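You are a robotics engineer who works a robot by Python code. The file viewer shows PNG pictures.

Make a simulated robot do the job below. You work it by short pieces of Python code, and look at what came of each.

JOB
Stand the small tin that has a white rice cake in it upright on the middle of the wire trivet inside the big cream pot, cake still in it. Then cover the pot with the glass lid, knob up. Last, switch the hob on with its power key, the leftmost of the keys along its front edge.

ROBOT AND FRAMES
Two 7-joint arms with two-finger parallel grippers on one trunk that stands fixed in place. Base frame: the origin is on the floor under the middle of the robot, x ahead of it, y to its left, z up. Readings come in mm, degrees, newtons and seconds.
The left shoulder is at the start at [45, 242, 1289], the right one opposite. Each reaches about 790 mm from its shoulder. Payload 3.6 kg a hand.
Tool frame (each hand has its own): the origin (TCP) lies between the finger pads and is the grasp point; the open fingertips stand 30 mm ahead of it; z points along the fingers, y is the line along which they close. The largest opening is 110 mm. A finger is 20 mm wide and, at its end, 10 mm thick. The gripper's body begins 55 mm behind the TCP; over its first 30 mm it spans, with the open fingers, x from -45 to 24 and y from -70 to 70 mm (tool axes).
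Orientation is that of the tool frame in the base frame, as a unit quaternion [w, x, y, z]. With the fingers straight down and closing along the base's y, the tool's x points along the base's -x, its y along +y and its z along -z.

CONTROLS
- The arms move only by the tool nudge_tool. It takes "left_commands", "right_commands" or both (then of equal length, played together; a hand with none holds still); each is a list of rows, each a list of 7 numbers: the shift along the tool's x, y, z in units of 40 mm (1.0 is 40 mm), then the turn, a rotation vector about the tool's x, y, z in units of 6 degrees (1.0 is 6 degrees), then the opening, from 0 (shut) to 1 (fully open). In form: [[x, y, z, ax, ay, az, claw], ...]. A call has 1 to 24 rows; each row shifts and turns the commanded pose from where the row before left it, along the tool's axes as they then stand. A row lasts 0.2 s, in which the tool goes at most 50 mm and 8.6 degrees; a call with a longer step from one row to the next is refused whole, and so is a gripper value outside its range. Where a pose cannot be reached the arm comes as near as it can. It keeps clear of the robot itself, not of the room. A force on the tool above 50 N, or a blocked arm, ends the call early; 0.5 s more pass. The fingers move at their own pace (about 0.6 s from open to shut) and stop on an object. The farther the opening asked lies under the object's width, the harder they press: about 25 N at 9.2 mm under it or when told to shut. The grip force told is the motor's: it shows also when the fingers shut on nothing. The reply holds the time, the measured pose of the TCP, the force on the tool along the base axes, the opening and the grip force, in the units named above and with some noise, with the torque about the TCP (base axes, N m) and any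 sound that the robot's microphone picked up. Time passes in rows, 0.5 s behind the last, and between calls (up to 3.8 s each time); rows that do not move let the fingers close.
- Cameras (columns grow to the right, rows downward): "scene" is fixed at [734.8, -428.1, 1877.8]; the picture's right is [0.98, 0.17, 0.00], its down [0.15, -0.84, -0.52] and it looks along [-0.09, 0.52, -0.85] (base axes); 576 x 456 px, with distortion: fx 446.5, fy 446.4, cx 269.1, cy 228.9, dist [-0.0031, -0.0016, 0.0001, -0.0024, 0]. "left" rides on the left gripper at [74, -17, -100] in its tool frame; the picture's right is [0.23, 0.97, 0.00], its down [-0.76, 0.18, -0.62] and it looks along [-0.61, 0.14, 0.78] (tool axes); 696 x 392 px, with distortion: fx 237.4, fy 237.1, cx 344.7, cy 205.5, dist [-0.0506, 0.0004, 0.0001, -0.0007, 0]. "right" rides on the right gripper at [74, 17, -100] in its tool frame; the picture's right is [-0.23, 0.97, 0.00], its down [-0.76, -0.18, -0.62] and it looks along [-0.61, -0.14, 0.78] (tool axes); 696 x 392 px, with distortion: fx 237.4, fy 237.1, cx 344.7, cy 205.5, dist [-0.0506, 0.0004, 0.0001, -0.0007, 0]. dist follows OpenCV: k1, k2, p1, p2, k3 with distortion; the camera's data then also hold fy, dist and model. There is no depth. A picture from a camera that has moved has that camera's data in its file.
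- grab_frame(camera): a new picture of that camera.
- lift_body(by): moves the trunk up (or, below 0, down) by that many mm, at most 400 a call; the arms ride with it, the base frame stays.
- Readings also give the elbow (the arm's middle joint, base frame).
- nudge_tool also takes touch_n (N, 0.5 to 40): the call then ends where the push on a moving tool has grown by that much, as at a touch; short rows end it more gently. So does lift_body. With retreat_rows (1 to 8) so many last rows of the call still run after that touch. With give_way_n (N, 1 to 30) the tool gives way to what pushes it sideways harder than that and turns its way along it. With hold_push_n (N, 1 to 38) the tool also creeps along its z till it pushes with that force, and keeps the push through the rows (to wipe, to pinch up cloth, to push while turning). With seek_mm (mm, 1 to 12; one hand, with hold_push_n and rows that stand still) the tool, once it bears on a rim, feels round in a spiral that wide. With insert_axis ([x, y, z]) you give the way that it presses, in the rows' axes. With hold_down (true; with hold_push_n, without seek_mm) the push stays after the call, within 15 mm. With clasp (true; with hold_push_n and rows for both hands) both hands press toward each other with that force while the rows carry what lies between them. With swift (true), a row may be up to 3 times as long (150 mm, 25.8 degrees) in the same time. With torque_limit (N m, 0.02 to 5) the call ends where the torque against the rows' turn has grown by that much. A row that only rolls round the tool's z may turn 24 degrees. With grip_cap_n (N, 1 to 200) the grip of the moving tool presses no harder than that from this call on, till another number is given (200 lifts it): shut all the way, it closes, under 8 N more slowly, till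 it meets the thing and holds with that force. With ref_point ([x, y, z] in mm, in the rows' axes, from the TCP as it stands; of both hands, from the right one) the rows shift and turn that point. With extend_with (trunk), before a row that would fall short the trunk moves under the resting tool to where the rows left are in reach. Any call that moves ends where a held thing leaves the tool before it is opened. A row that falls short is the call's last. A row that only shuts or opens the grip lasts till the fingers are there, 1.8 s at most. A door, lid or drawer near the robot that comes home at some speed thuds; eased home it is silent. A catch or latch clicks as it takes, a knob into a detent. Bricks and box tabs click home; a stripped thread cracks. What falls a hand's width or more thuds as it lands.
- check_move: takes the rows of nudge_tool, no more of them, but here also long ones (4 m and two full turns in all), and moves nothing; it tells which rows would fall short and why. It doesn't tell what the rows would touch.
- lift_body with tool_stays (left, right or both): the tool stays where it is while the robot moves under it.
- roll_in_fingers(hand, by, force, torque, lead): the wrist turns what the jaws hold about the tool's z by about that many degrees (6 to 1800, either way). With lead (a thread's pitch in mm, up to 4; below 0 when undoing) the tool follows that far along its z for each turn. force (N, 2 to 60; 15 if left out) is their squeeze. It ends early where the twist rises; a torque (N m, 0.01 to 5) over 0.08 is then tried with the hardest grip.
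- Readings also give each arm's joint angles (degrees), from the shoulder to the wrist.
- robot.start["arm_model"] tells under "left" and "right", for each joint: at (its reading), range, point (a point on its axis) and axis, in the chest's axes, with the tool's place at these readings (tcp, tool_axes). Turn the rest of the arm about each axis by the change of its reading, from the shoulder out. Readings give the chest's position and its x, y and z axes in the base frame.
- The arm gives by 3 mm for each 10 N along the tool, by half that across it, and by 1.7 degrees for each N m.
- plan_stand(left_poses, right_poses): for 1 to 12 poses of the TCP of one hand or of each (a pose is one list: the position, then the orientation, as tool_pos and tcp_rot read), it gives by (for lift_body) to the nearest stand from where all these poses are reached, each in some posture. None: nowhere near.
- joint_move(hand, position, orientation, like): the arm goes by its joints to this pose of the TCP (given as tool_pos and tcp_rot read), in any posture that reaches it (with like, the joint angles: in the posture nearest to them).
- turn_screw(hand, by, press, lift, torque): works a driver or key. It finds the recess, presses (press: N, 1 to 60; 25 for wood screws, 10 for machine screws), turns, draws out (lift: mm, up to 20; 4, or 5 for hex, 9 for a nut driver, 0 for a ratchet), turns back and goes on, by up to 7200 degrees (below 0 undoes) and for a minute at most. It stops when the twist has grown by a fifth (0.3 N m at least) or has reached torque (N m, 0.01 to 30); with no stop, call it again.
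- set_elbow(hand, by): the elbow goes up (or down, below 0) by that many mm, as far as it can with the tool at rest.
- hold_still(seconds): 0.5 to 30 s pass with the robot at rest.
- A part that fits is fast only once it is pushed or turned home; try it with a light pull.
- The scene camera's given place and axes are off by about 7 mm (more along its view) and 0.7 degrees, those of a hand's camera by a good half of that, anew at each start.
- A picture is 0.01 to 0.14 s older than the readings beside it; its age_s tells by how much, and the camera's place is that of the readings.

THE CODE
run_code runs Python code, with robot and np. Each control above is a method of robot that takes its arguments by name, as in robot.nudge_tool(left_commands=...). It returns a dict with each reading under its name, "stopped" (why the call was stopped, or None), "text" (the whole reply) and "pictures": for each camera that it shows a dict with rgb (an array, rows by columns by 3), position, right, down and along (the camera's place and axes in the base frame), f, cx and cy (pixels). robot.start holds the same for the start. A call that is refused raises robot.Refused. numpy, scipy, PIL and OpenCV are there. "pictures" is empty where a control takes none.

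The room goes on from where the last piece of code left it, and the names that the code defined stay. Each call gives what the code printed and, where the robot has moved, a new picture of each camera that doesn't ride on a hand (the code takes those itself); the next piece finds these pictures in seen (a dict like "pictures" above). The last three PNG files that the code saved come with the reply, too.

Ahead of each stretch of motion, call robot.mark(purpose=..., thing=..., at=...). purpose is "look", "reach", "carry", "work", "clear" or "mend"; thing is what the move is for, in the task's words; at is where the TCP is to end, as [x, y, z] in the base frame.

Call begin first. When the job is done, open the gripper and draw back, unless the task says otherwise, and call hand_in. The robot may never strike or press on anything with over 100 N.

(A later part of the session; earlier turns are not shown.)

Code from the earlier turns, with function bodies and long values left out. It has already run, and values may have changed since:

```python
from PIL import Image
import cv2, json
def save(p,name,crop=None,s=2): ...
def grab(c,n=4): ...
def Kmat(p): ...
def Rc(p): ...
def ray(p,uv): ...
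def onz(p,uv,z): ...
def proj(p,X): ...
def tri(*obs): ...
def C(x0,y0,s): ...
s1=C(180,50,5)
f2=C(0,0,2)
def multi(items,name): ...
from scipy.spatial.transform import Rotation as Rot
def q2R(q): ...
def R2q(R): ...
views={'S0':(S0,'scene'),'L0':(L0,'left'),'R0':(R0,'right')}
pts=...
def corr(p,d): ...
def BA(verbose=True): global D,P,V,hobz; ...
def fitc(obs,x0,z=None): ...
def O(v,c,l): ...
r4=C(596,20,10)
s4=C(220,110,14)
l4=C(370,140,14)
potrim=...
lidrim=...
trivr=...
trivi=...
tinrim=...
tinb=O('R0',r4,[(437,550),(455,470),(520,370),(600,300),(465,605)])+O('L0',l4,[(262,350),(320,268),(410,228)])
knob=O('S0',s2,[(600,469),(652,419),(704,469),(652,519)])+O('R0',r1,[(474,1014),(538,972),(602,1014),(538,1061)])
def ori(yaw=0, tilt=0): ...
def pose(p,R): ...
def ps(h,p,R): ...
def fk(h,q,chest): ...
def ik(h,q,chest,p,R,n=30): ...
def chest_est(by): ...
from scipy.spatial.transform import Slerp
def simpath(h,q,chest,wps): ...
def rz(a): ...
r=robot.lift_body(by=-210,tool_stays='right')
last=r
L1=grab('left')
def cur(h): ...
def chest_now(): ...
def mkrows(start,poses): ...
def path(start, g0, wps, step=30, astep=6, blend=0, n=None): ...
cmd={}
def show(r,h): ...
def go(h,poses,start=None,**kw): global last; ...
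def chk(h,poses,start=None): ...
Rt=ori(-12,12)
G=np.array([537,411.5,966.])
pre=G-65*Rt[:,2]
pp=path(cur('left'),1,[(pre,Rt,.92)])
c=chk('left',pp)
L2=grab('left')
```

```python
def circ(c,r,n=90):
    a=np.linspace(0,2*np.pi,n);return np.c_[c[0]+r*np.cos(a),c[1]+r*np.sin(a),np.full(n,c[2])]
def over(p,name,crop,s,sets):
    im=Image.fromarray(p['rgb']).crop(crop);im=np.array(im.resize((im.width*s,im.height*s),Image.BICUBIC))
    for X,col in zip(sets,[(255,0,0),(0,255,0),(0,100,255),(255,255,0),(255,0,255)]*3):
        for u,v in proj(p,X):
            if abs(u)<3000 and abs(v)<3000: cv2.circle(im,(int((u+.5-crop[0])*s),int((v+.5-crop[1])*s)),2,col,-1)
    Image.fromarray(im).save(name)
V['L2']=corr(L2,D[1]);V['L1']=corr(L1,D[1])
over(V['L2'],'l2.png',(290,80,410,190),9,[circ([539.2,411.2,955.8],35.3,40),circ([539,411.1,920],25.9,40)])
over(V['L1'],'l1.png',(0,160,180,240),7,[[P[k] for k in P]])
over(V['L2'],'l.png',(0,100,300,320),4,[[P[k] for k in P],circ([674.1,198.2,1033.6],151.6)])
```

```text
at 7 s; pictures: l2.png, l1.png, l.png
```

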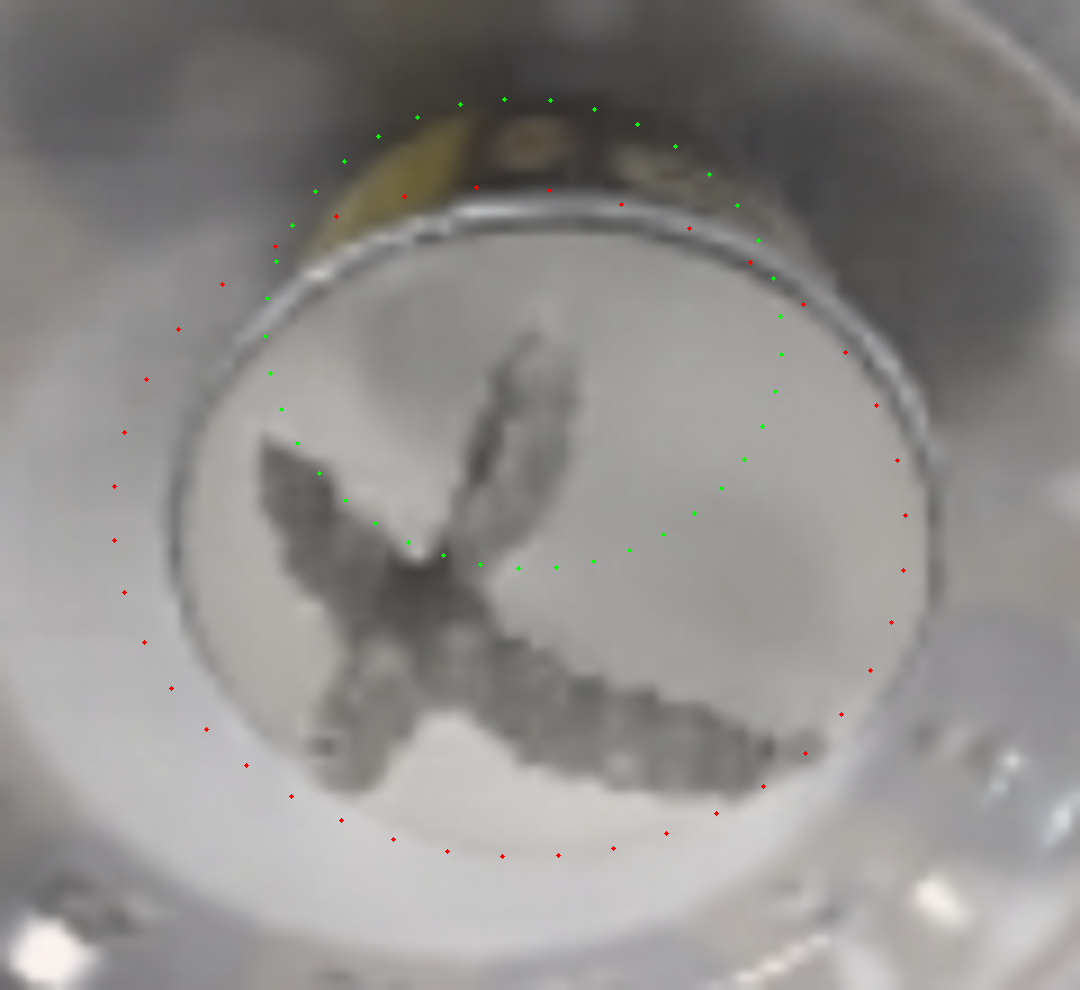

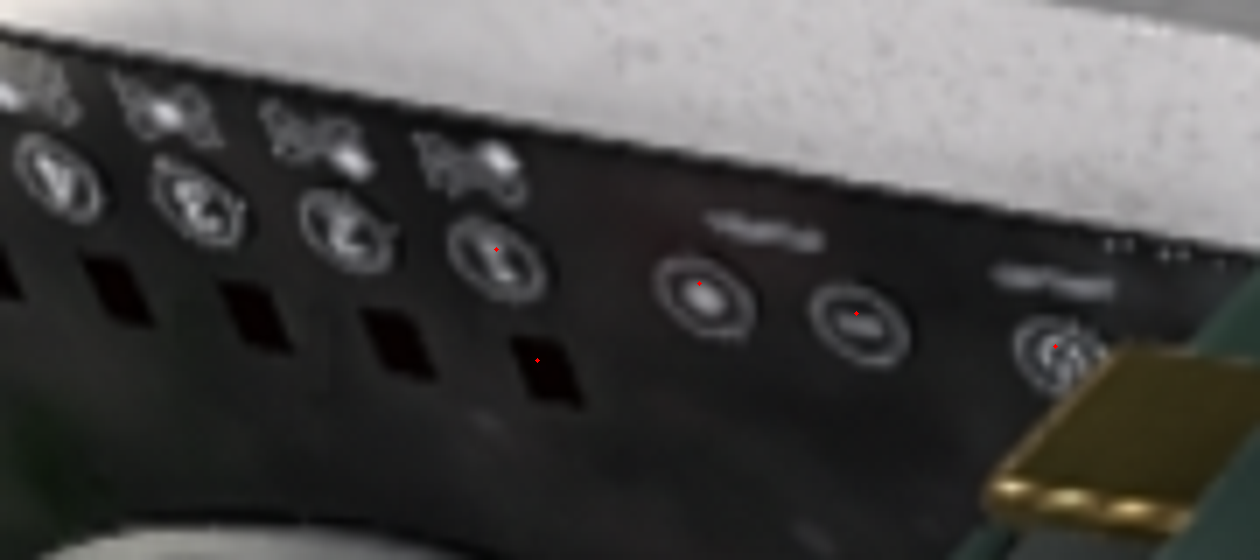

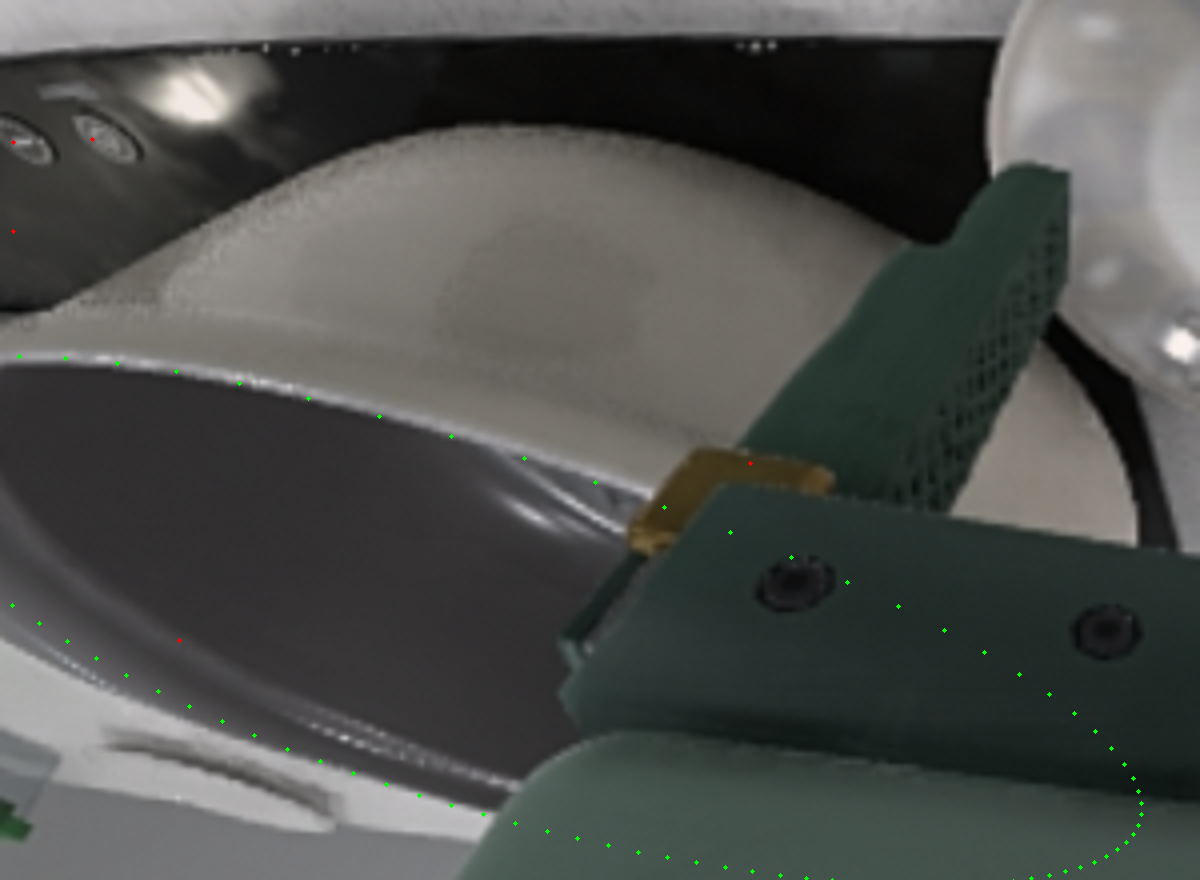

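```python
views['L1']=(L1,'left');views['L2']=(L2,'left')
c1=C(0,160,7);c2=C(290,80,9);c3=C(0,100,4)
pts['power']+=[('L1',c1(1062,357)),('L2',c3(106,138))]
pts['minus']+=[('L1',c1(860,324)),('L2',c3(21,139))]
pts['plus']+=[('L1',c1(705,297))];pts['k1']+=[('L1',c1(497,259))];pts['d1']+=[('L1',c1(547,371))]
pts['knob']+=[('L1',C(0,290,12)(688,541))]
pts['cakeB']=[('L2',c2(263,436)),('R0',r4(750,428)),('L0',l4(360,395)),('S0',s4(268,488))]
pts['cakeC']=[('L2',c2(825,745)),('L0',l4(567,615)),('S0',s4(445,322))]
pts['et1']=[('L2',f2(1065,333)),('S0',s1(428,262)),('L1',f2(1092,570))]
pts['et2']=[('L2',f2(1199,356)),('S0',s1(464,175)),('L1',f2(1163,589)),('L0',f2(978,405))]
BA()
tinrim2=O('L2',c2,[(168,520),(200,390),(300,270),(420,212),(560,193),(700,218),(830,297),(920,400),(945,530),(925,630),(190,635)])
print(fitc(tinrim+tinrim2*3,[540,410,956,35]));print(fitc(tinrim2,[540,410,956,35],956))
for n,o in (('potrim',potrim),('trivi',trivi),('trivr',trivr),('lid',lidrim),('knob',knob),('tinb',tinb)):
    print(n,fitc(o,[*onz(V[o[0][0]],o[0][1],960)[:2]+20,960,50])[0])
save(seen['scene'],'s.png',(190,70,280,170),9)
```

```text
cost 28.03296672228975 
 [[ 7.51 -5.69  0.05 -0.03  0.52  0.35]
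 [ 0.6  -1.57 -7.31  0.04 -0.27  0.06]
 [-2.28  0.3  11.49 -0.39  0.23  0.02]] [  9.6  55.3  30.1   9.6 916.6] 1.7
power [562.8  38.5 916.5] [1.2 0.8 1.7] [0.4, 0.3, 0.6, 0.1, 0.3]
minus [562.6   3.6 916.6] [1.2 0.9 1.7] [0.2, 0.2, 0.2, 0.3, 0.3]
plus [562.5 -23.4 916.6] [1.2 0.9 1.7] [0.2, 0.1, 0.5, 0.4]
k1 [562.9 -60.2 916.6] [1.2 0.9 1.7] [0.2, 0.2, 0.5, 0.3]
k5 [ 563.2 -171.4  916.6] [1.4 1.1 1.7] [0.3, 0.3, 0.1]
d1 [586.5 -60.  916.5] [1.3 1.  1.7] [0.2, 0.1, 0.4, 0.4]
d5 [ 586.5 -171.7  916.5] [1.4 1.2 1.7] [0.5, 0.3, 0.6]
knob [ 779.3 -110.7  976.2] [1.7 1.2 2. ] [0.3, 0.1, 0.1]
triv [674.3 203.  938.8] [1.6 1.4 2.4] [0.2, 0.2]
cakeA [557.9 396.1 964.2] [1.4 1.7 2.1] [0.3, 0.1, 0.2]
hobcorner [ 535.8 -433.9  916.6] [1.8 2.3 1.7] [0.5, 0.5]
tongs [890.4 688.5 927.5] [3.  4.5 3.8] [0.3, 0.2]
cakeB [524.7 390.  959.2] [1.2 0.9 1.6] [0.3, 0.2, 0.7, 0.5]
cakeC [553.8 440.3 961. ] [1.8 1.1 2.2] [0.4, 1.6, 0.9]
et1 [565.8 587.6 940.3] [1.8 2.2 2.3] [0.3, 0.3, 0.3]
et2 [573.4 663.8 942.5] [1.9 2.7 2.4] [0.2, 0.4, 0.3, 0.6]
(array([540.8, 414.4, 952.9,  35.3]), array([-0.6, -1.4, -1.3, -0.9, -0.8, -0.2,  1.3,  2.3,  1. , -0.3,  0. ,
        2.4,  0.5,  1.1, -0.1,  2.3, -1.4, -0.5, -0.3, -0.4, -0.1, -0.2,
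       -0.1, -0.1, -0.3,  0.4,  0. , -0. ,  0. , -0.3, -0.4, -0.1, -0.2,
       -0.1, -0.1, -0.3,  0.4,  0. , -0. ,  0. , -0.3, -0.4, -0.1, -0.2,
       -0.1, -0.1, -0.3,  0.4,  0. , -0. ,  0. ]))
(array([538.7, 414.6, 956. ,  34.6]), array([-0.1, -0.2,  0.1,  0. ,  0. ,  0.1, -0.3,  0.3, -0.1, -0.1,  0.2]))
potrim [ 675.6  199.6 1032.2  152.1]
trivi [674.2 203.5 938.6  24.2]
trivr [674.2 200.6 938.9  95.1]
lid [ 779.8 -111.8  922.4  146.7]
knob [ 779.3 -110.6  977.1   22.2]
tinb [664748.7 105947.1   1316.4 672756.9]
at 7 s; pictures: s.png
```

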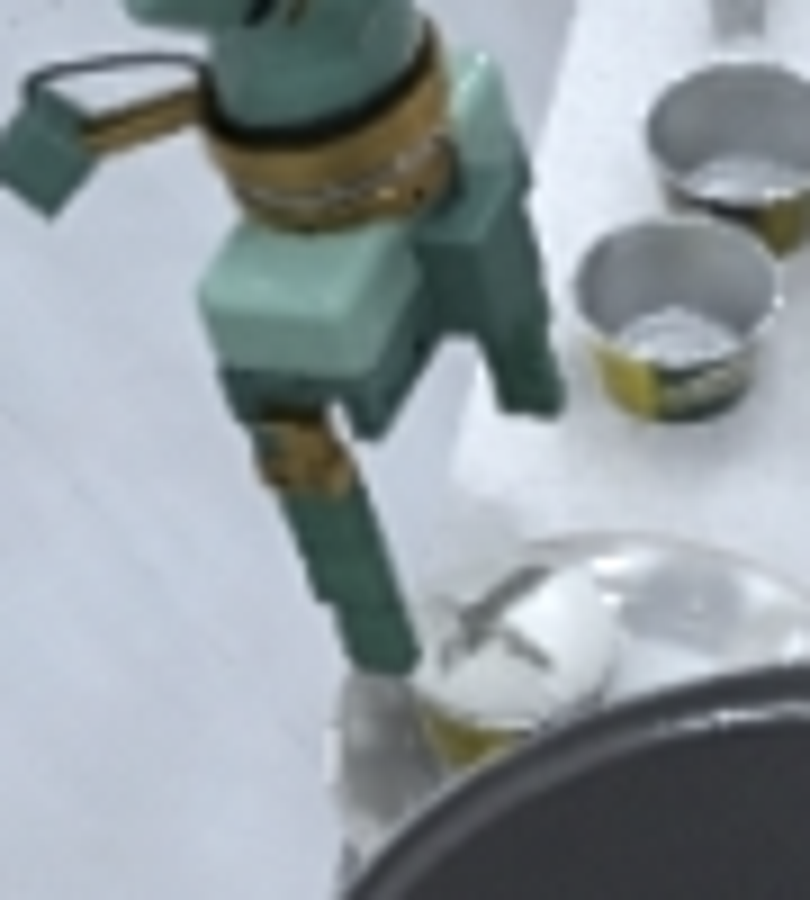

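```python
G=np.array([540.8,414.4,953])-12*Rt[:,2]
robot.mark(purpose='reach',thing='small tin with the rice cake',at=G.tolist())
pp=path(cmd['left'],.92,[(G,Rt,.86)],step=18)
r=go('left',pp,start=cmd['left'])
L3=grab('left');V['L3']=corr(L3,D[1])
over(V['L3'],'l.png',(230,80,470,280),5,[circ([540.8,414.4,952.9],35.3,40),[[540.8,414.4,952.9]+Rt[:,1]*s for s in (-47,-35,0,35,47)]])
```

```text
None {'tool_pos': [539.4, 414.0, 964.9], 'tcp_rot': [0.103, 0.104, 0.989, -0.01], 'ft_force': [-0.4, -0.1, -0.4], 'moment': [-0.03, 0.01, 0.03], 'grip_width': 94.0, 'grasp_force': 0.2, 'joint angles': [129.1, 71.1, -106.3, 99.1, 126.6, -101.0, 46.6], 'elbow': [232.9, 530.0, 1119.5], "left joints allow a turn about the tool's z of": [220.0, -130.0]} [94.6, -0.3, 1081.0]
['time_s: 8.2', "left joints allow a turn about the tool's z of: [220.0, -130.0]"]
at 8 s; pictures: scene, l.png
```

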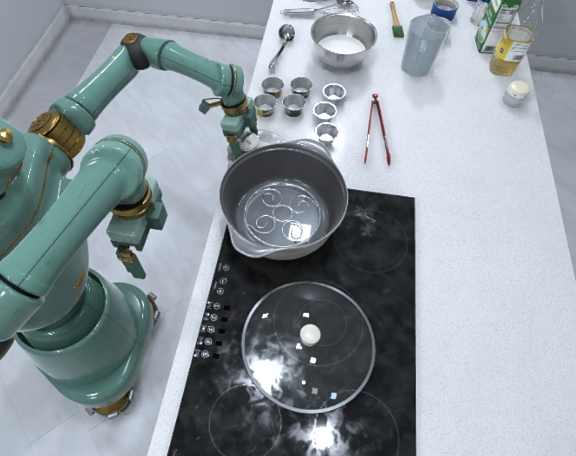

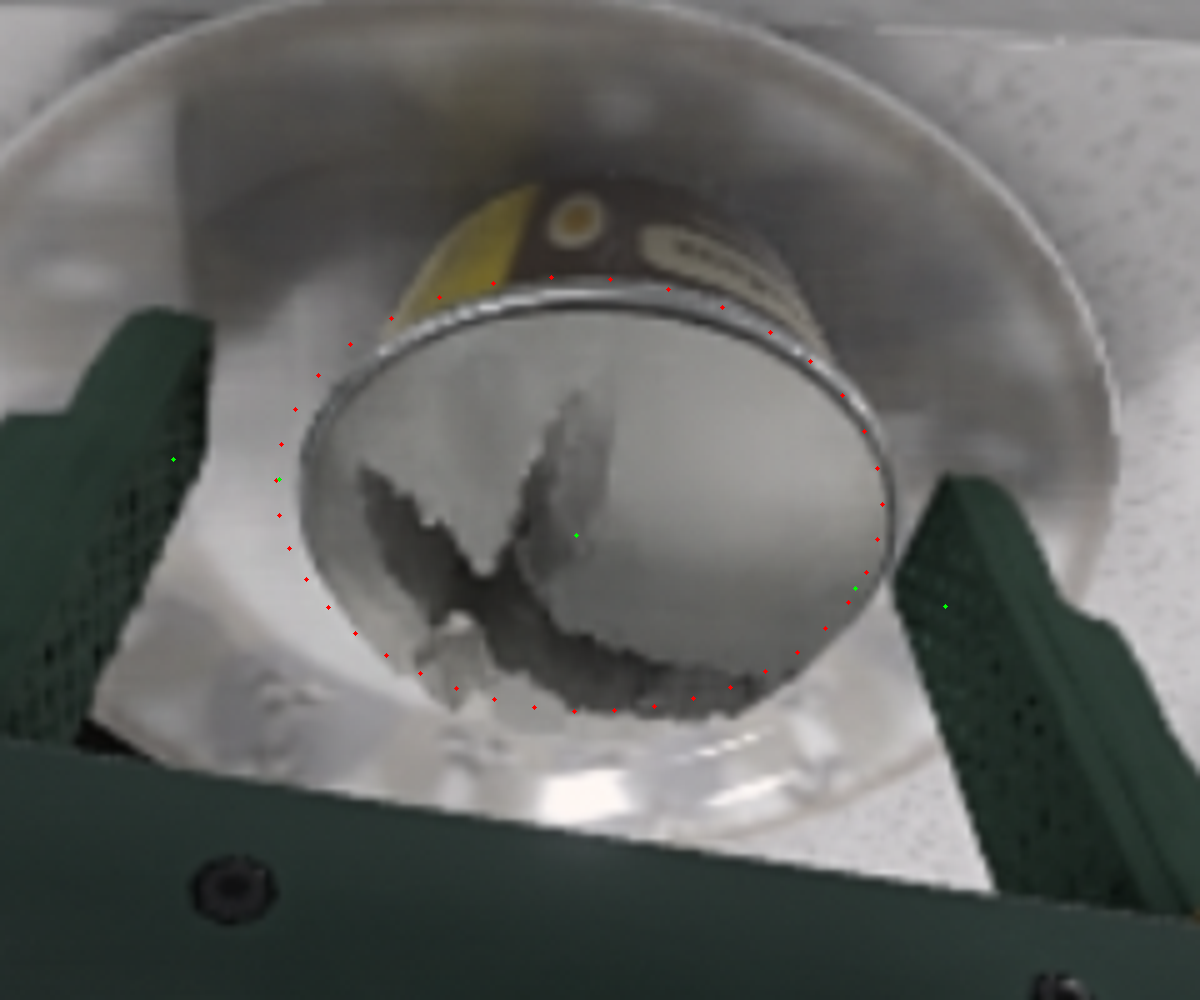

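```python
r=robot.nudge_tool(left_commands=[[0,0,0,0,0,0,0]],grip_cap_n=10);last=r;show(r,'left')
L4=grab('left');V['L4']=corr(L4,D[1]);TL4=cur('left')
over(V['L4'],'l.png',(230,80,470,280),5,[circ([540.8,414.4,952.9],35.3,40)])
```

```text
None {'tool_pos': [538.2, 414.4, 964.9], 'tcp_rot': [0.105, 0.104, 0.989, -0.009], 'ft_force': [0.5, 0.5, 1.4], 'mean force': [0.17, -0.23, 0.09], 'moment': [-0.08, 0.02, 0.0], 'grip_width': 70.3, 'grasp_force': 8.9, 'joint angles': [129.1, 71.3, -106.2, 99.4, 126.4, -100.9, 46.6], 'elbow': [232.2, 528.9, 1122.1], "left joints allow a turn about the tool's z of": [220.0, -130.0]} [94.5, -0.4, 1081.1]
['time_s: 9.8', "left joints allow a turn about the tool's z of: [220.0, -130.0]"]
at 10 s; pictures: scene, l.png
```

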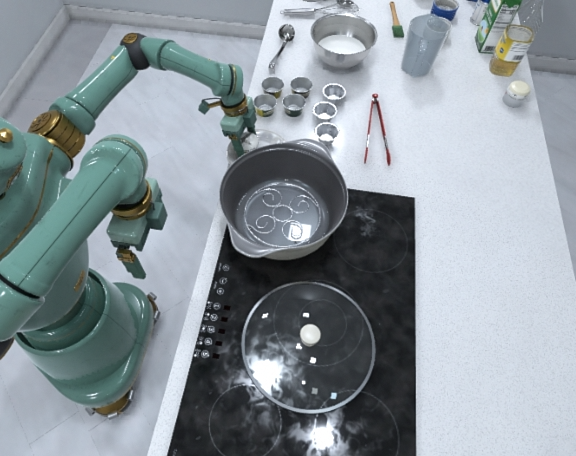

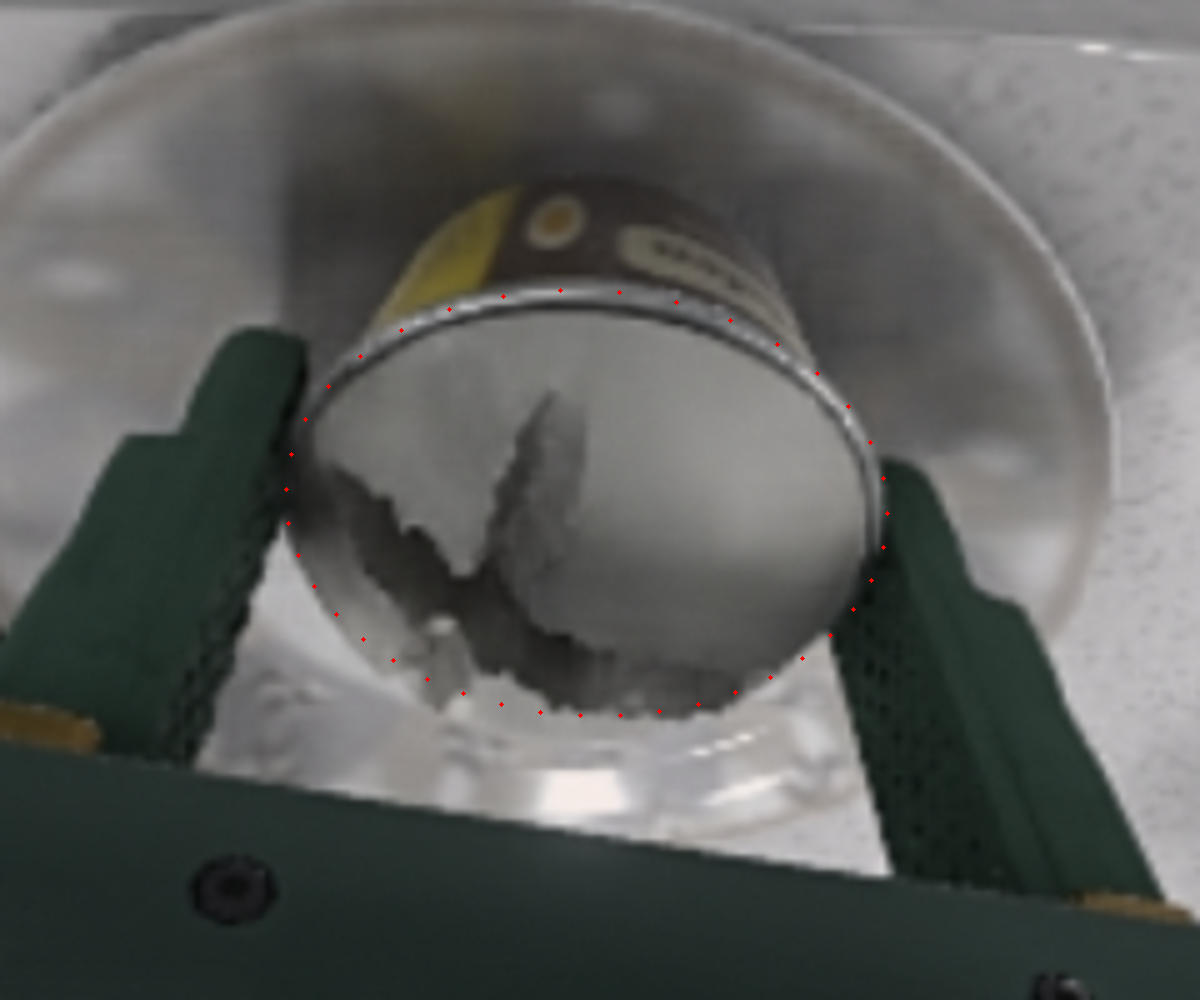

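```python
PL=np.array([671.8,202.5,989.])
robot.mark(purpose='carry',thing='small tin with the rice cake',at=PL.tolist())
pp=path(cmd['left'],0,[([G[0],G[1],1112],Rt,0),([PL[0]-6,PL[1]+10,1112],Rt,0),([PL[0],PL[1],1040],Rt,0)],step=27,blend=60)
c=chk('left',pp,cmd['left']);print(c,len(pp));print(np.array([np.r_[p[0],np.linalg.norm(p[0][:2]-[675.6,199.6])] for p in pp]).round())
if c.startswith('every'):
    go('left',pp,start=cmd['left'])
    L5=grab('left');V['L5']=corr(L5,D[1]);TL5=cur('left')
    over(V['L5'],'l.png',(180,30,520,290),4,[circ([674.2,203.5,938.6],24.2,30),circ([674.2,200.6,938.9],95.1,60)])
    save(L5,'l2.png')
```

```text
every row is in reach 19
[[ 538.  415.  975.  255.]
 [ 538.  415.  996.  255.]
 [ 538.  415. 1023.  255.]
 [ 538.  415. 1049.  255.]
 [ 540.  412. 1072.  252.]
 [ 545.  405. 1090.  244.]
 [ 552.  393. 1103.  230.]
 [ 562.  377. 1110.  210.]
 [ 575.  356. 1112.  186.]
 [ 589.  334. 1112.  160.]
 [ 603.  312. 1112.  133.]
 [ 617.  289. 1112.  107.]
 [ 632.  267. 1112.   81.]
 [ 644.  247. 1109.   57.]
 [ 655.  230. 1101.   37.]
 [ 663.  217. 1088.   22.]
 [ 669.  207. 1071.   10.]
 [ 671.  204. 1050.    6.]
 [ 672.  202. 1040.    5.]]
None {'tool_pos': [670.8, 201.0, 1039.7], 'tcp_rot': [0.104, 0.105, 0.989, -0.009], 'ft_force': [0.0, -0.2, -0.4], 'moment': [-0.02, 0.01, 0.01], 'grip_width': 70.2, 'grasp_force': 8.6, 'joint angles': [127.9, 26.1, -103.5, 63.4, 136.9, -103.4, 56.1], 'elbow': [385.4, 352.0, 1184.5], "left joints allow a turn about the tool's z of": [260.0, -130.0]} [94.4, -0.5, 1081.0]
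['time_s: 14.6', "left joints allow a turn about the tool's z of: [260.0, -130.0]"]
at 15 s; pictures: scene, l.png, l2.png
```

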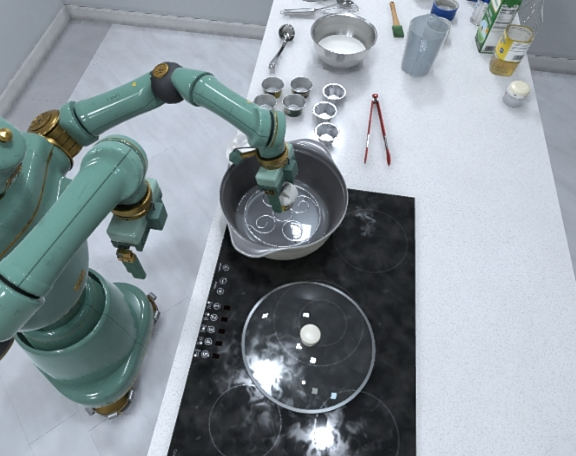

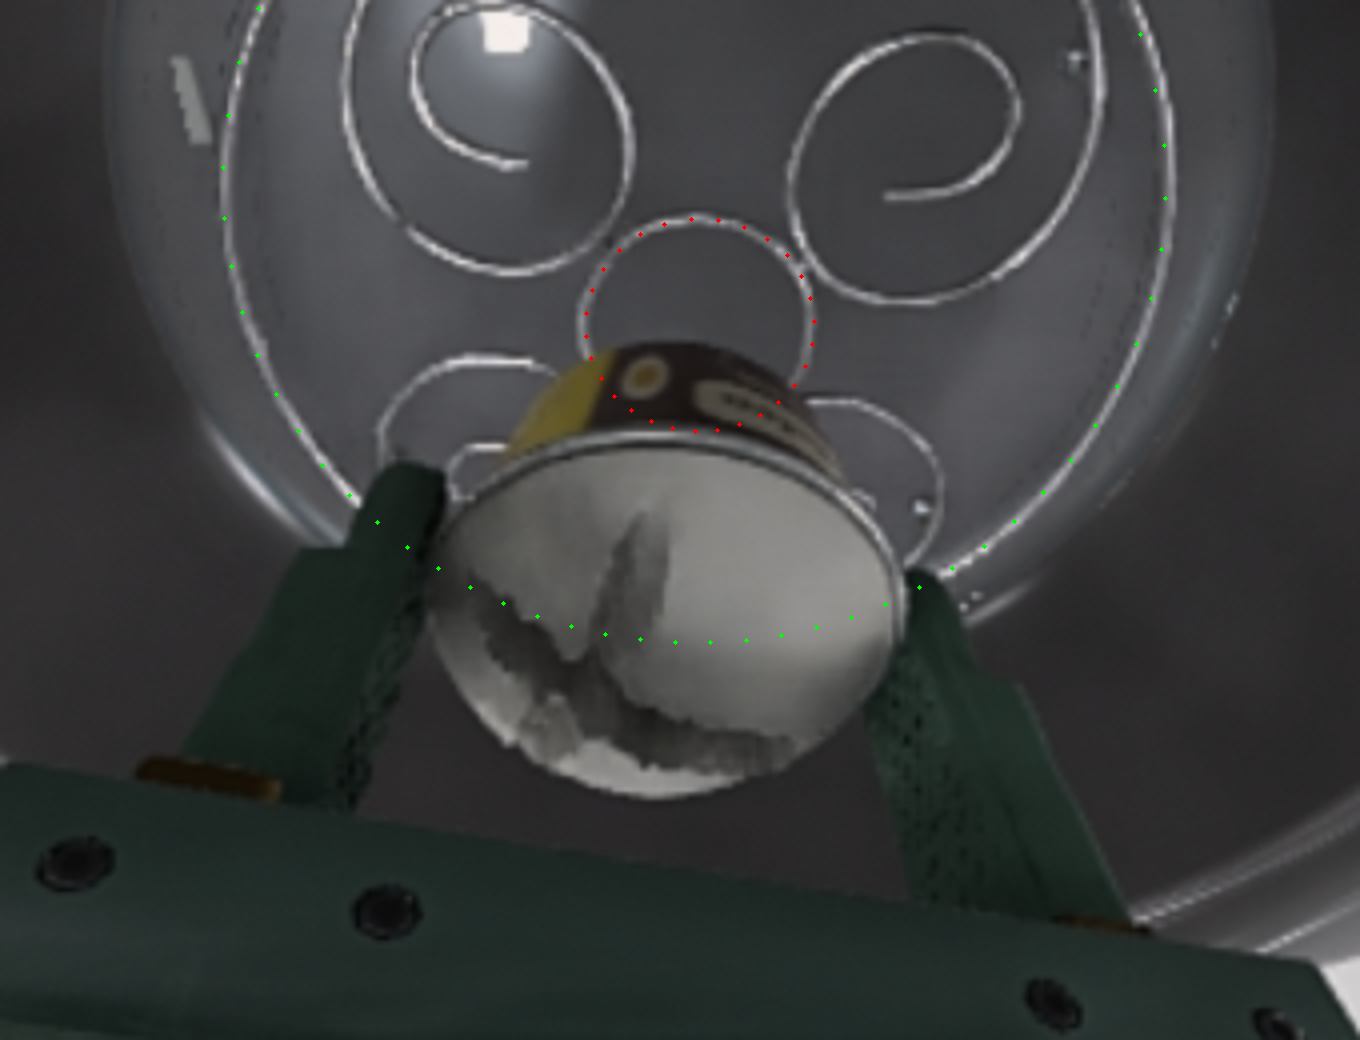

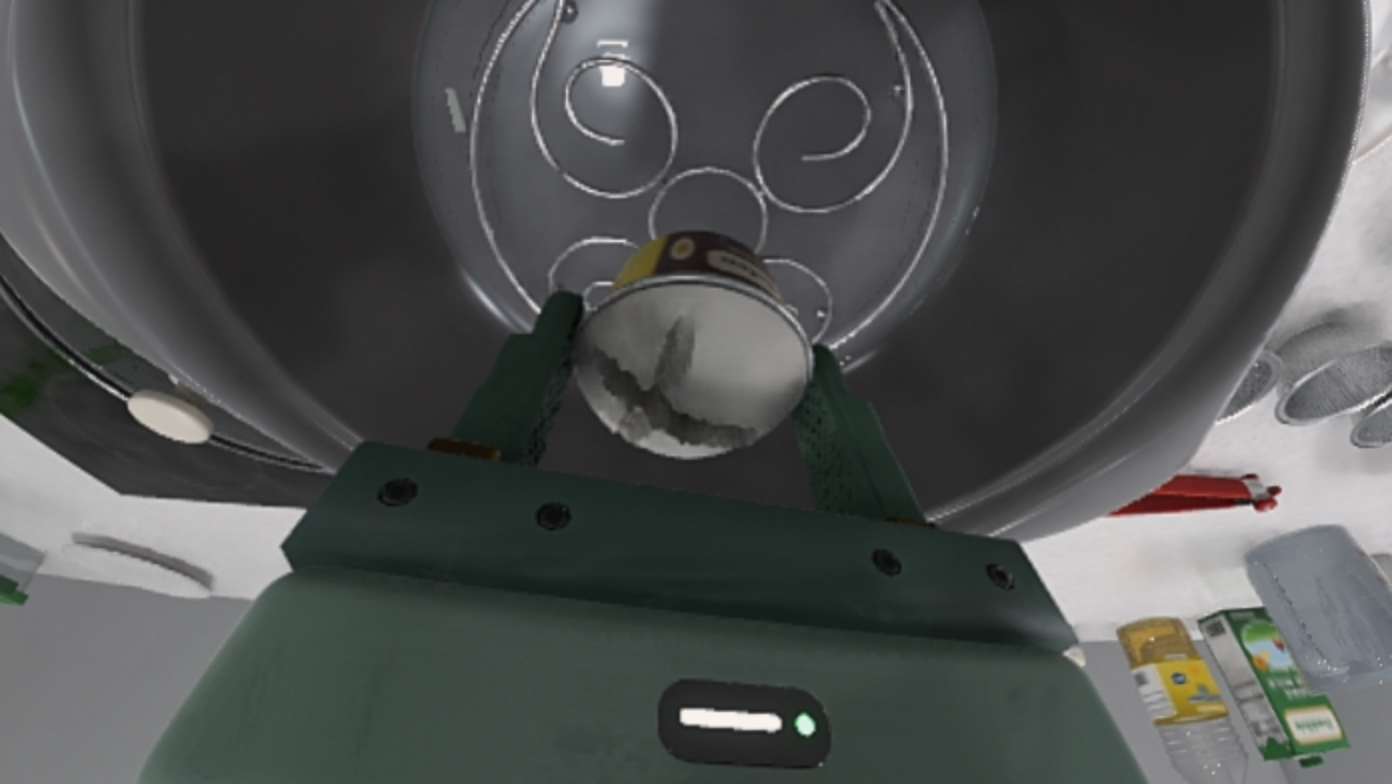

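```python
pp=path(cmd['left'],0,[([672.3,203,997],Rt,0)],step=15)
r=go('left',pp,start=cmd['left'])
if r['stopped'] is None:
    pp=[([672.3,203,z],Rt,0) for z in np.arange(995,980,-1.8)]
    go('left',pp,start=cmd['left'],touch_n=2.5)
L6=grab('left');V['L6']=corr(L6,D[1])
over(V['L6'],'l.png',(180,30,520,290),4,[circ([674.2,203,938.6],24.2,30),circ([674.2,200.6,938.9],95.1,60)])
save(grab('scene'),'s.png',(200,110,370,270),6)
```

```text
None {'tool_pos': [671.5, 204.3, 997.8], 'tcp_rot': [0.104, 0.105, 0.989, -0.009], 'ft_force': [0.1, 0.2, -1.1], 'moment': [-0.01, 0.06, 0.05], 'grip_width': 70.2, 'grasp_force': 9.0, 'joint angles': [125.0, 27.9, -105.7, 67.3, 132.6, -96.7, 54.9], 'elbow': [386.3, 361.8, 1166.5], "left joints allow a turn about the tool's z of": [260.0, -140.0]} [94.7, -0.5, 1080.7]
['time_s: 15.9', "left joints allow a turn about the tool's z of: [260.0, -140.0]"]
stopped in row 8 (left hand): the force on the tool changed by as much as was asked; the commanded pose now lies on the row's line, as far along as the tool got {'tool_pos': [672.0, 202.5, 987.9], 'tcp_rot': [0.104, 0.105, 0.989, -0.009], 'ft_force': [0.9, 1.0, -0.2], 'moment': [-0.01, 0.01, 0.04], 'grip_width': 70.2, 'grasp_force': 8.8, 'joint angles': [124.0, 28.2, -105.6, 68.3, 131.2, -95.6, 55.1], 'elbow': [387.2, 365.6, 1164.4], "left joints allow a turn about the tool's z of": [250.0, -140.0]} [94.5, -0.5, 1080.7]
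['time_s: 17.9', "left joints allow a turn about the tool's z of: [250.0, -140.0]", "stopped in row 8 (left hand): the force on the tool changed by as much as was asked; the commanded pose now lies on the row's line, as far along as the tool got"]
at 18 s; pictures: scene, l.png, s.png
```

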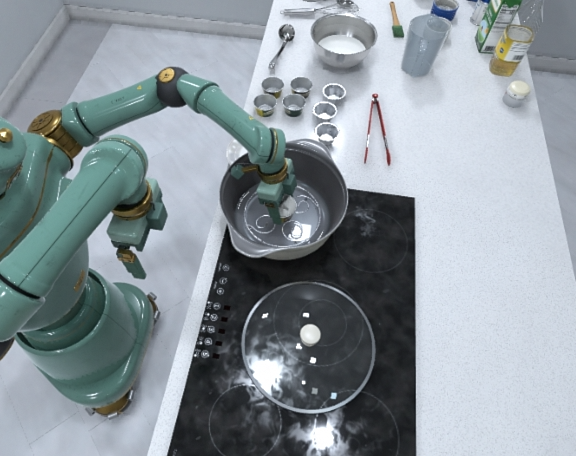

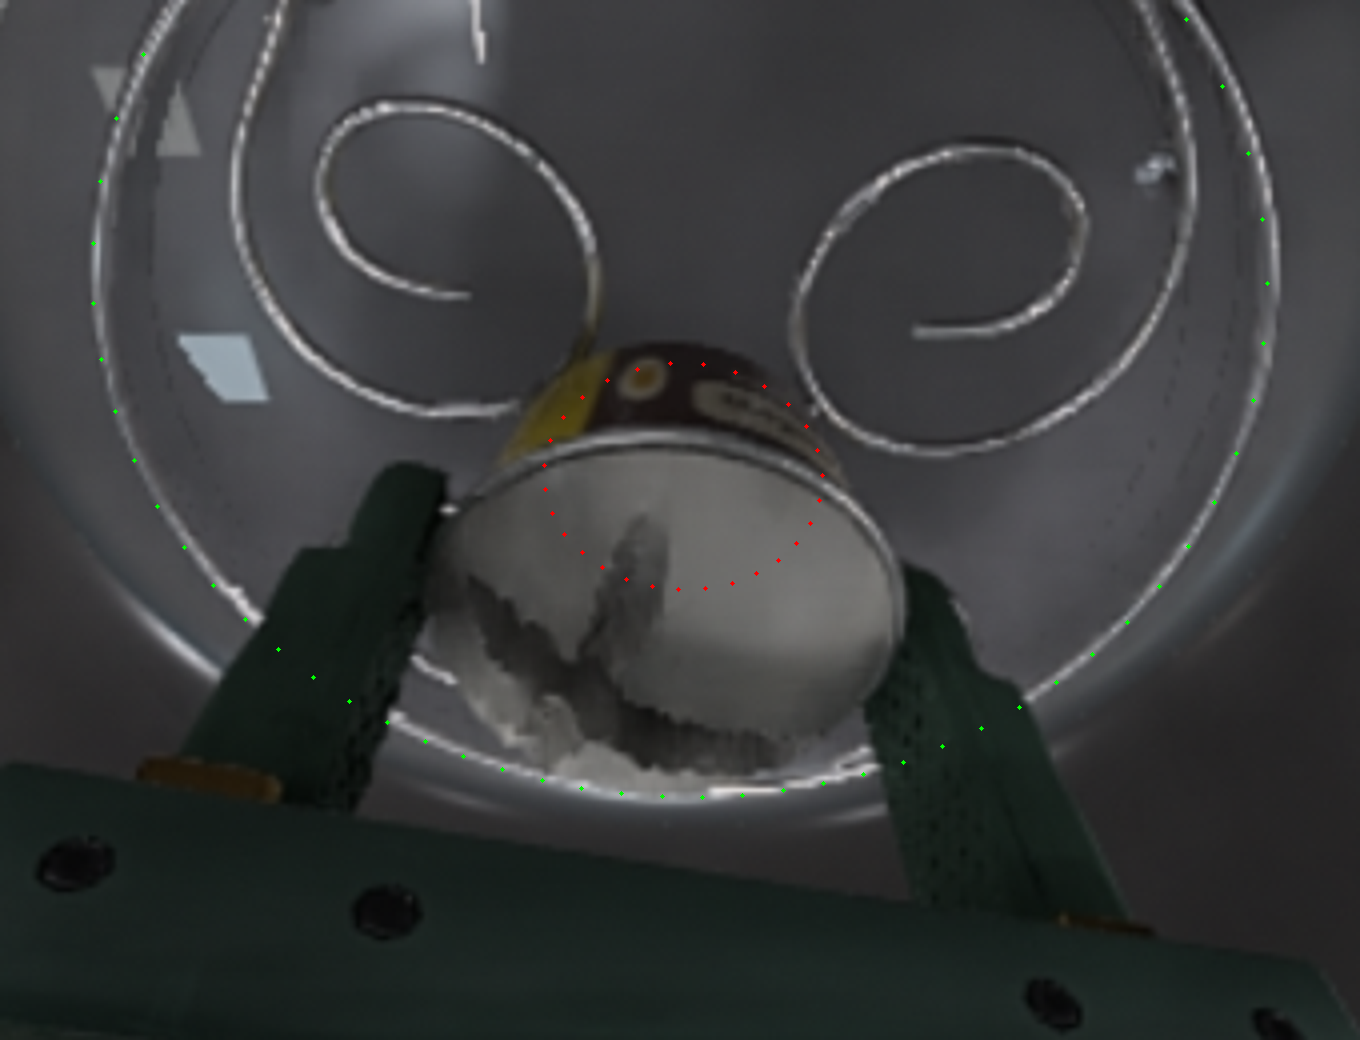

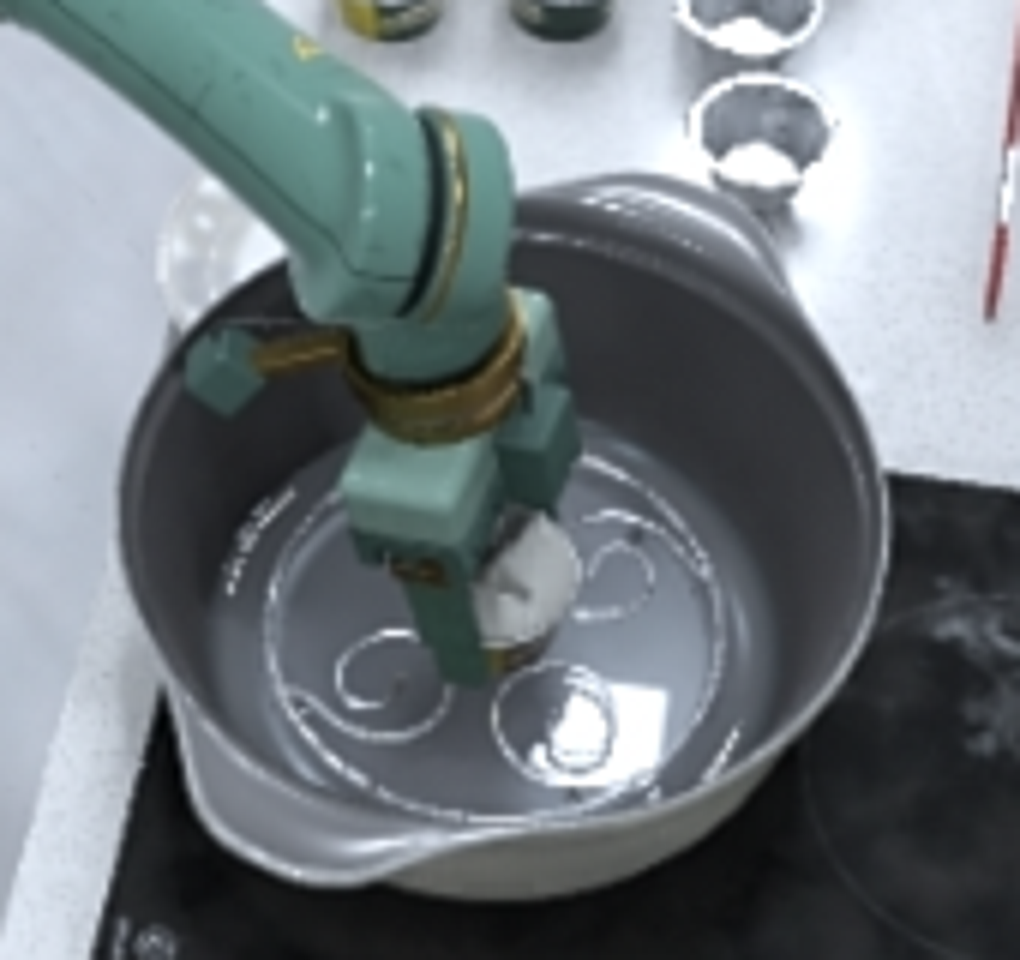

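```python
park=np.array([510,400,1200.]);Rp=ori(-25,25)
robot.mark(purpose='clear',thing='small tin with the rice cake',at=park.tolist())
r=robot.nudge_tool(left_commands=[[0,0,0,0,0,0,.86]]);last=r;show(r,'left')
s0=(np.array([672.2,202.9,987.9]),Rt)
pp=path(s0,.86,[([668,204,1115],Rt,.86),(park,Rp,.86)],step=33,blend=50)
c=chk('left',pp,s0);print(c,len(pp))
if c.startswith('every') and r['left_grip_width']>88:
    go('left',pp,start=s0)
    L7=grab('left');V['L7']=corr(L7,D[1]);save(L7,'l.png')
    S7=grab('scene');V['S7']=corr(S7,D[0])
    over(V['S7'],'s.png',(200,110,370,270),6,[circ([674.2,202.5,976],35.2,20),circ([675.6,199.6,1032.2],152.1,60)])
```

```text
None {'tool_pos': [671.3, 201.8, 987.8], 'tcp_rot': [0.103, 0.105, 0.989, -0.009], 'ft_force': [-0.9, -0.5, 0.6], 'mean force': [-0.05, -0.51, -0.3], 'moment': [0.0, -0.02, -0.01], 'grip_width': 94.1, 'grasp_force': 0.1, 'joint angles': [124.0, 28.1, -105.6, 68.0, 131.3, -95.7, 55.0], 'elbow': [385.4, 363.8, 1162.9], "left joints allow a turn about the tool's z of": [250.0, -140.0]} [94.4, -0.5, 1080.8]
['time_s: 18.5', "left joints allow a turn about the tool's z of: [250.0, -140.0]"]
every row is in reach 14
None {'tool_pos': [513.2, 398.6, 1197.9], 'tcp_rot': [0.212, 0.21, 0.953, -0.046], 'ft_force': [0.7, -0.1, -1.1], 'moment': [0.0, 0.0, 0.01], 'grip_width': 94.1, 'grasp_force': 0.1, 'joint angles': [152.6, 64.4, -97.6, 86.2, 153.9, -126.3, 46.5], 'elbow': [224.4, 510.7, 1192.1], "left joints allow a turn about the tool's z of": [240.0, -130.0]} [94.3, -0.4, 1081.0]
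['time_s: 21.8', "left joints allow a turn about the tool's z of: [240.0, -130.0]"]
at 22 s; pictures: scene, l.png, s.png
```

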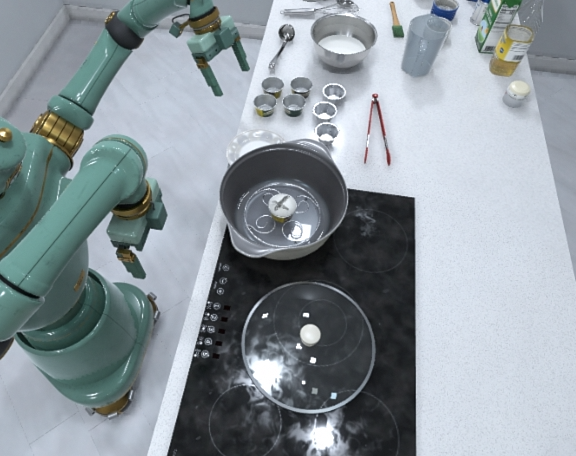

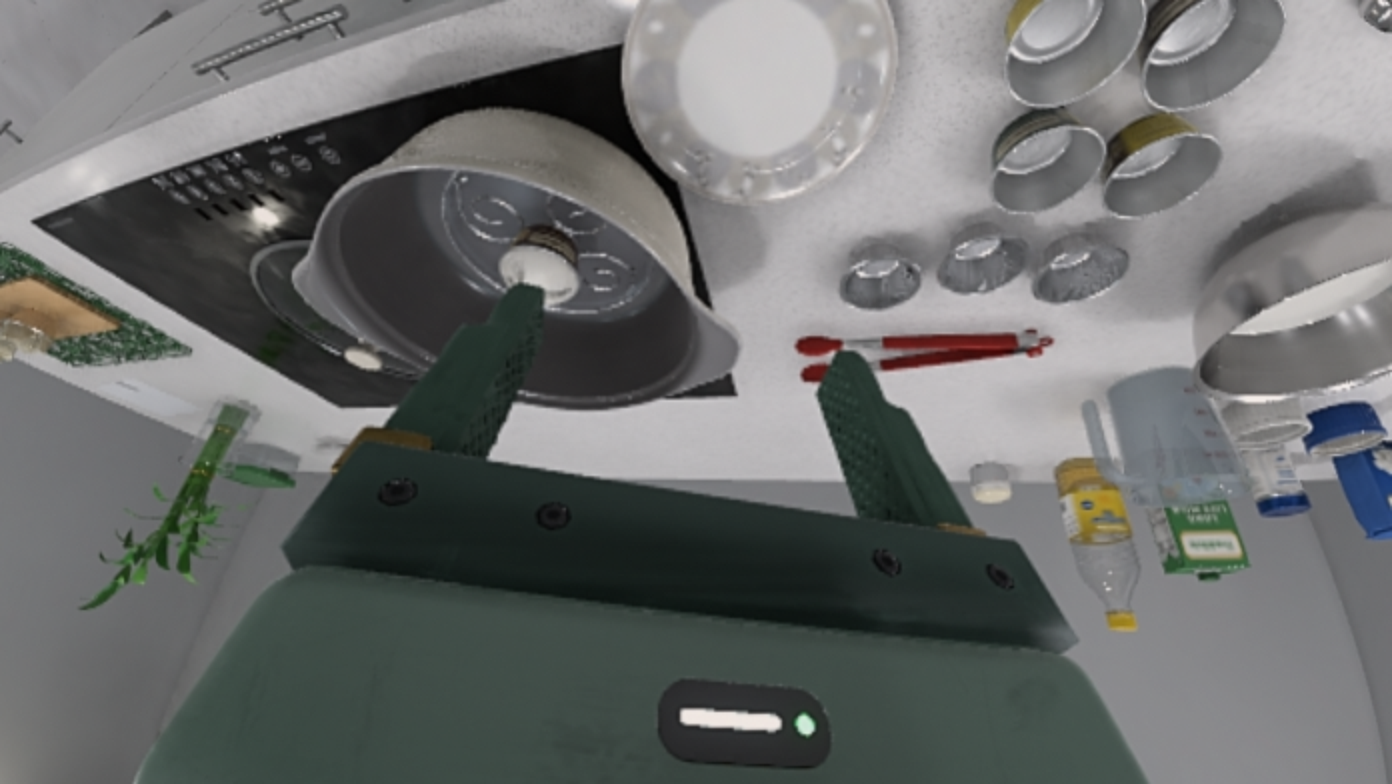

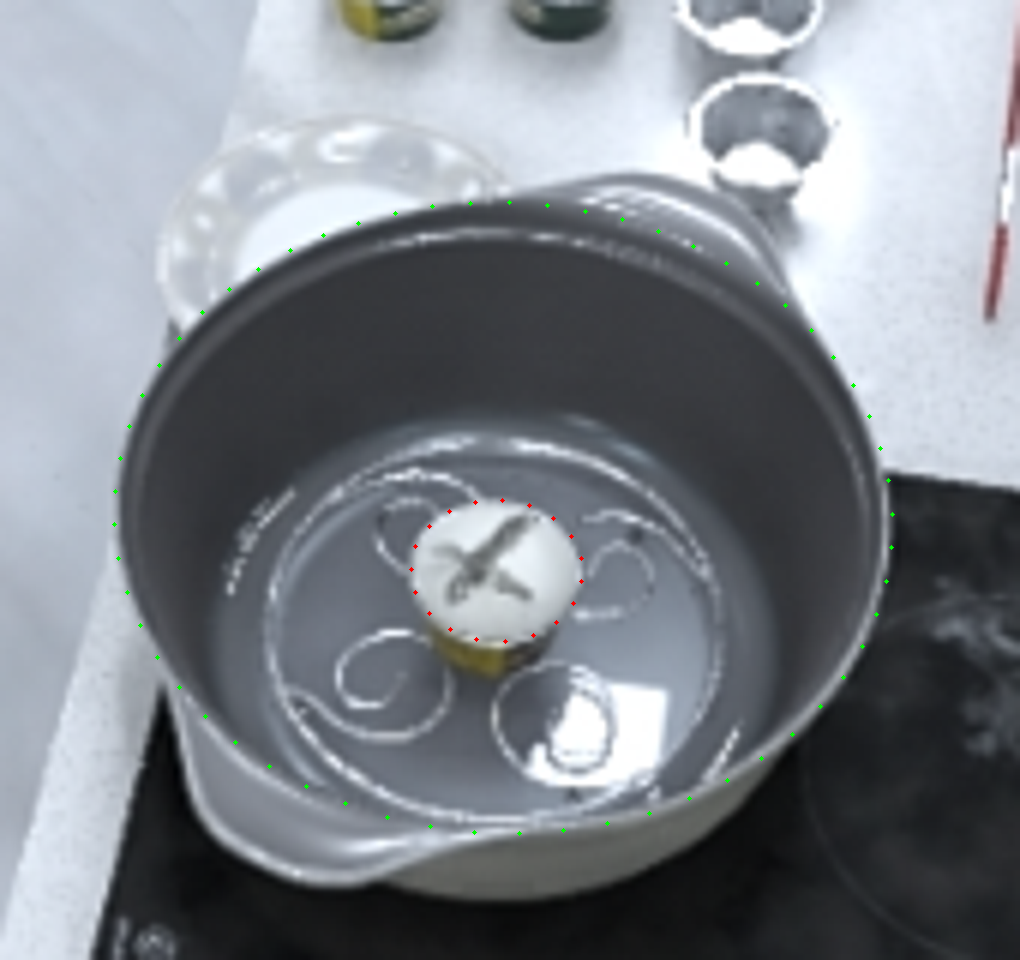

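```python
over(V['L7'],'l.png',(135,55,380,215),6,[circ([675.6,199.6,1032.2],152.1,60),[P[k] for k in P]])
over(V['L5'],'l2.png',(0,0,696,300),2,[circ([675.6,199.6,1032.2],152.1,90),circ([675.6,199.6,1020],140,90),[P[k] for k in P]])
ch=chest_now();qr=last['right_joint angles'];print(qr,cur('right')[0])
for T in (55,60,65):
    Ra=ori(12,T)@rz(180);Rb=ori(38,T)@rz(180)
    K0=np.array([779.3,-110.6,976.5]);K1=np.array([675.6,199.6,1078])
    wp=[([600,-100,1125],ori(6,T/2)@rz(90)),(K0-75*Ra[:,2],Ra),(K0-8*Ra[:,2],Ra),(K0-8*Ra[:,2]+[0,0,150],Ra),(K1-8*Rb[:,2]+[0,0,48],Rb),(K1-8*Rb[:,2],Rb),(K1-90*Rb[:,2],Rb)]
    print(T,chk('right',[(p,R,.7) for p,R in wp]));simpath('right',qr,ch,wp)
```

```text
[152.3, 15.3, -98.0, 74.0, -97.8, 136.1, -169.0] [ 470.9  -67.7 1213. ]
55 every row is in reach
right [ 600 -100 1125] [ 133.   25.  -89.   88. -122.  107.  -67.] 0.0 [ 372. -350. 1215.]
right [ 719. -123. 1020.] [  98.   30.  -70.   90. -159.   79.   26.] 0.0 [ 395. -376. 1052.]
right [ 773. -112.  981.] [  95.   22.  -70.   73. -157.   69.   23.] 0.1 [ 410. -334. 1033.]
right [ 773. -112. 1131.] [ 112.   18.  -68.   63. -147.   80.   10.] 0.0 [ 415. -311. 1123.]
right [ 670.  196. 1131.] [ 115.  -17.  -65.   45. -142.   72.    6.] 0.0 [ 397. -125. 1136.]
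right [ 670.  196. 1083.] [ 108.  -14.  -68.   52. -146.   70.   11.] 0.0 [ 407. -138. 1105.]
right [ 618.  154. 1130.] [ 113.   -3.  -68.   75. -147.   83.   17.] 0.1 [ 419. -198. 1128.]
60 every row is in reach
right [ 600 -100 1125] [ 133.   26.  -89.   90. -124.  106.  -65.] 0.0 [ 372. -355. 1213.]
right [ 716. -124. 1014.] [  95.   32.  -70.   94. -164.   76.   31.] 0.0 [ 389. -385. 1039.]
right [ 773. -112.  980.] [  93.   24.  -70.   76. -162.   65.   29.] 0.1 [ 405. -343. 1023.]
right [ 773. -112. 1130.] [ 110.   20.  -68.   68. -151.   76.   16.] 0.0 [ 414. -324. 1112.]
right [ 670.  195. 1130.] [ 112.  -14.  -67.   53. -146.   68.   13.] 0.0 [ 406. -142. 1124.]
right [ 670.  195. 1082.] [ 106.  -12.  -69.   58. -150.   66.   17.] 0.0 [ 413. -152. 1093.]
right [ 614.  152. 1123.] [ 110.   -0.  -70.   81. -152.   79.   24.] 0.1 [ 423. -213. 1115.]
65 every row is in reach
right [ 600 -100 1125] [ 132.   27.  -89.   92. -126.  105.  -63.] 0.0 [ 371. -359. 1211.]
right [ 713. -125. 1008.] [ 107.   36.  -90.   98. -164.   64.   52.] 0.0 [ 383. -401. 1085.]
right [ 772. -112.  980.] [ 103.   27.  -90.   79. -161.   53.   50.] 0.1 [ 404. -358. 1066.]
right [ 772. -112. 1130.] [ 119.   24.  -87.   73. -142.   61.   33.] 0.0 [ 401. -344. 1147.]
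right [ 670.  195. 1129.] [ 118.   -9.  -83.   58. -136.   55.   29.] 0.0 [ 408. -164. 1150.]
right [ 670.  195. 1081.] [ 114.   -8.  -85.   63. -142.   53.   36.] 0.0 [ 415. -172. 1124.]
right [ 611.  149. 1116.] [ 119.    4.  -85.   87. -146.   64.   43.] 0.1 [ 416. -237. 1156.]
at 22 s; pictures: scene, l.png, l2.png
```

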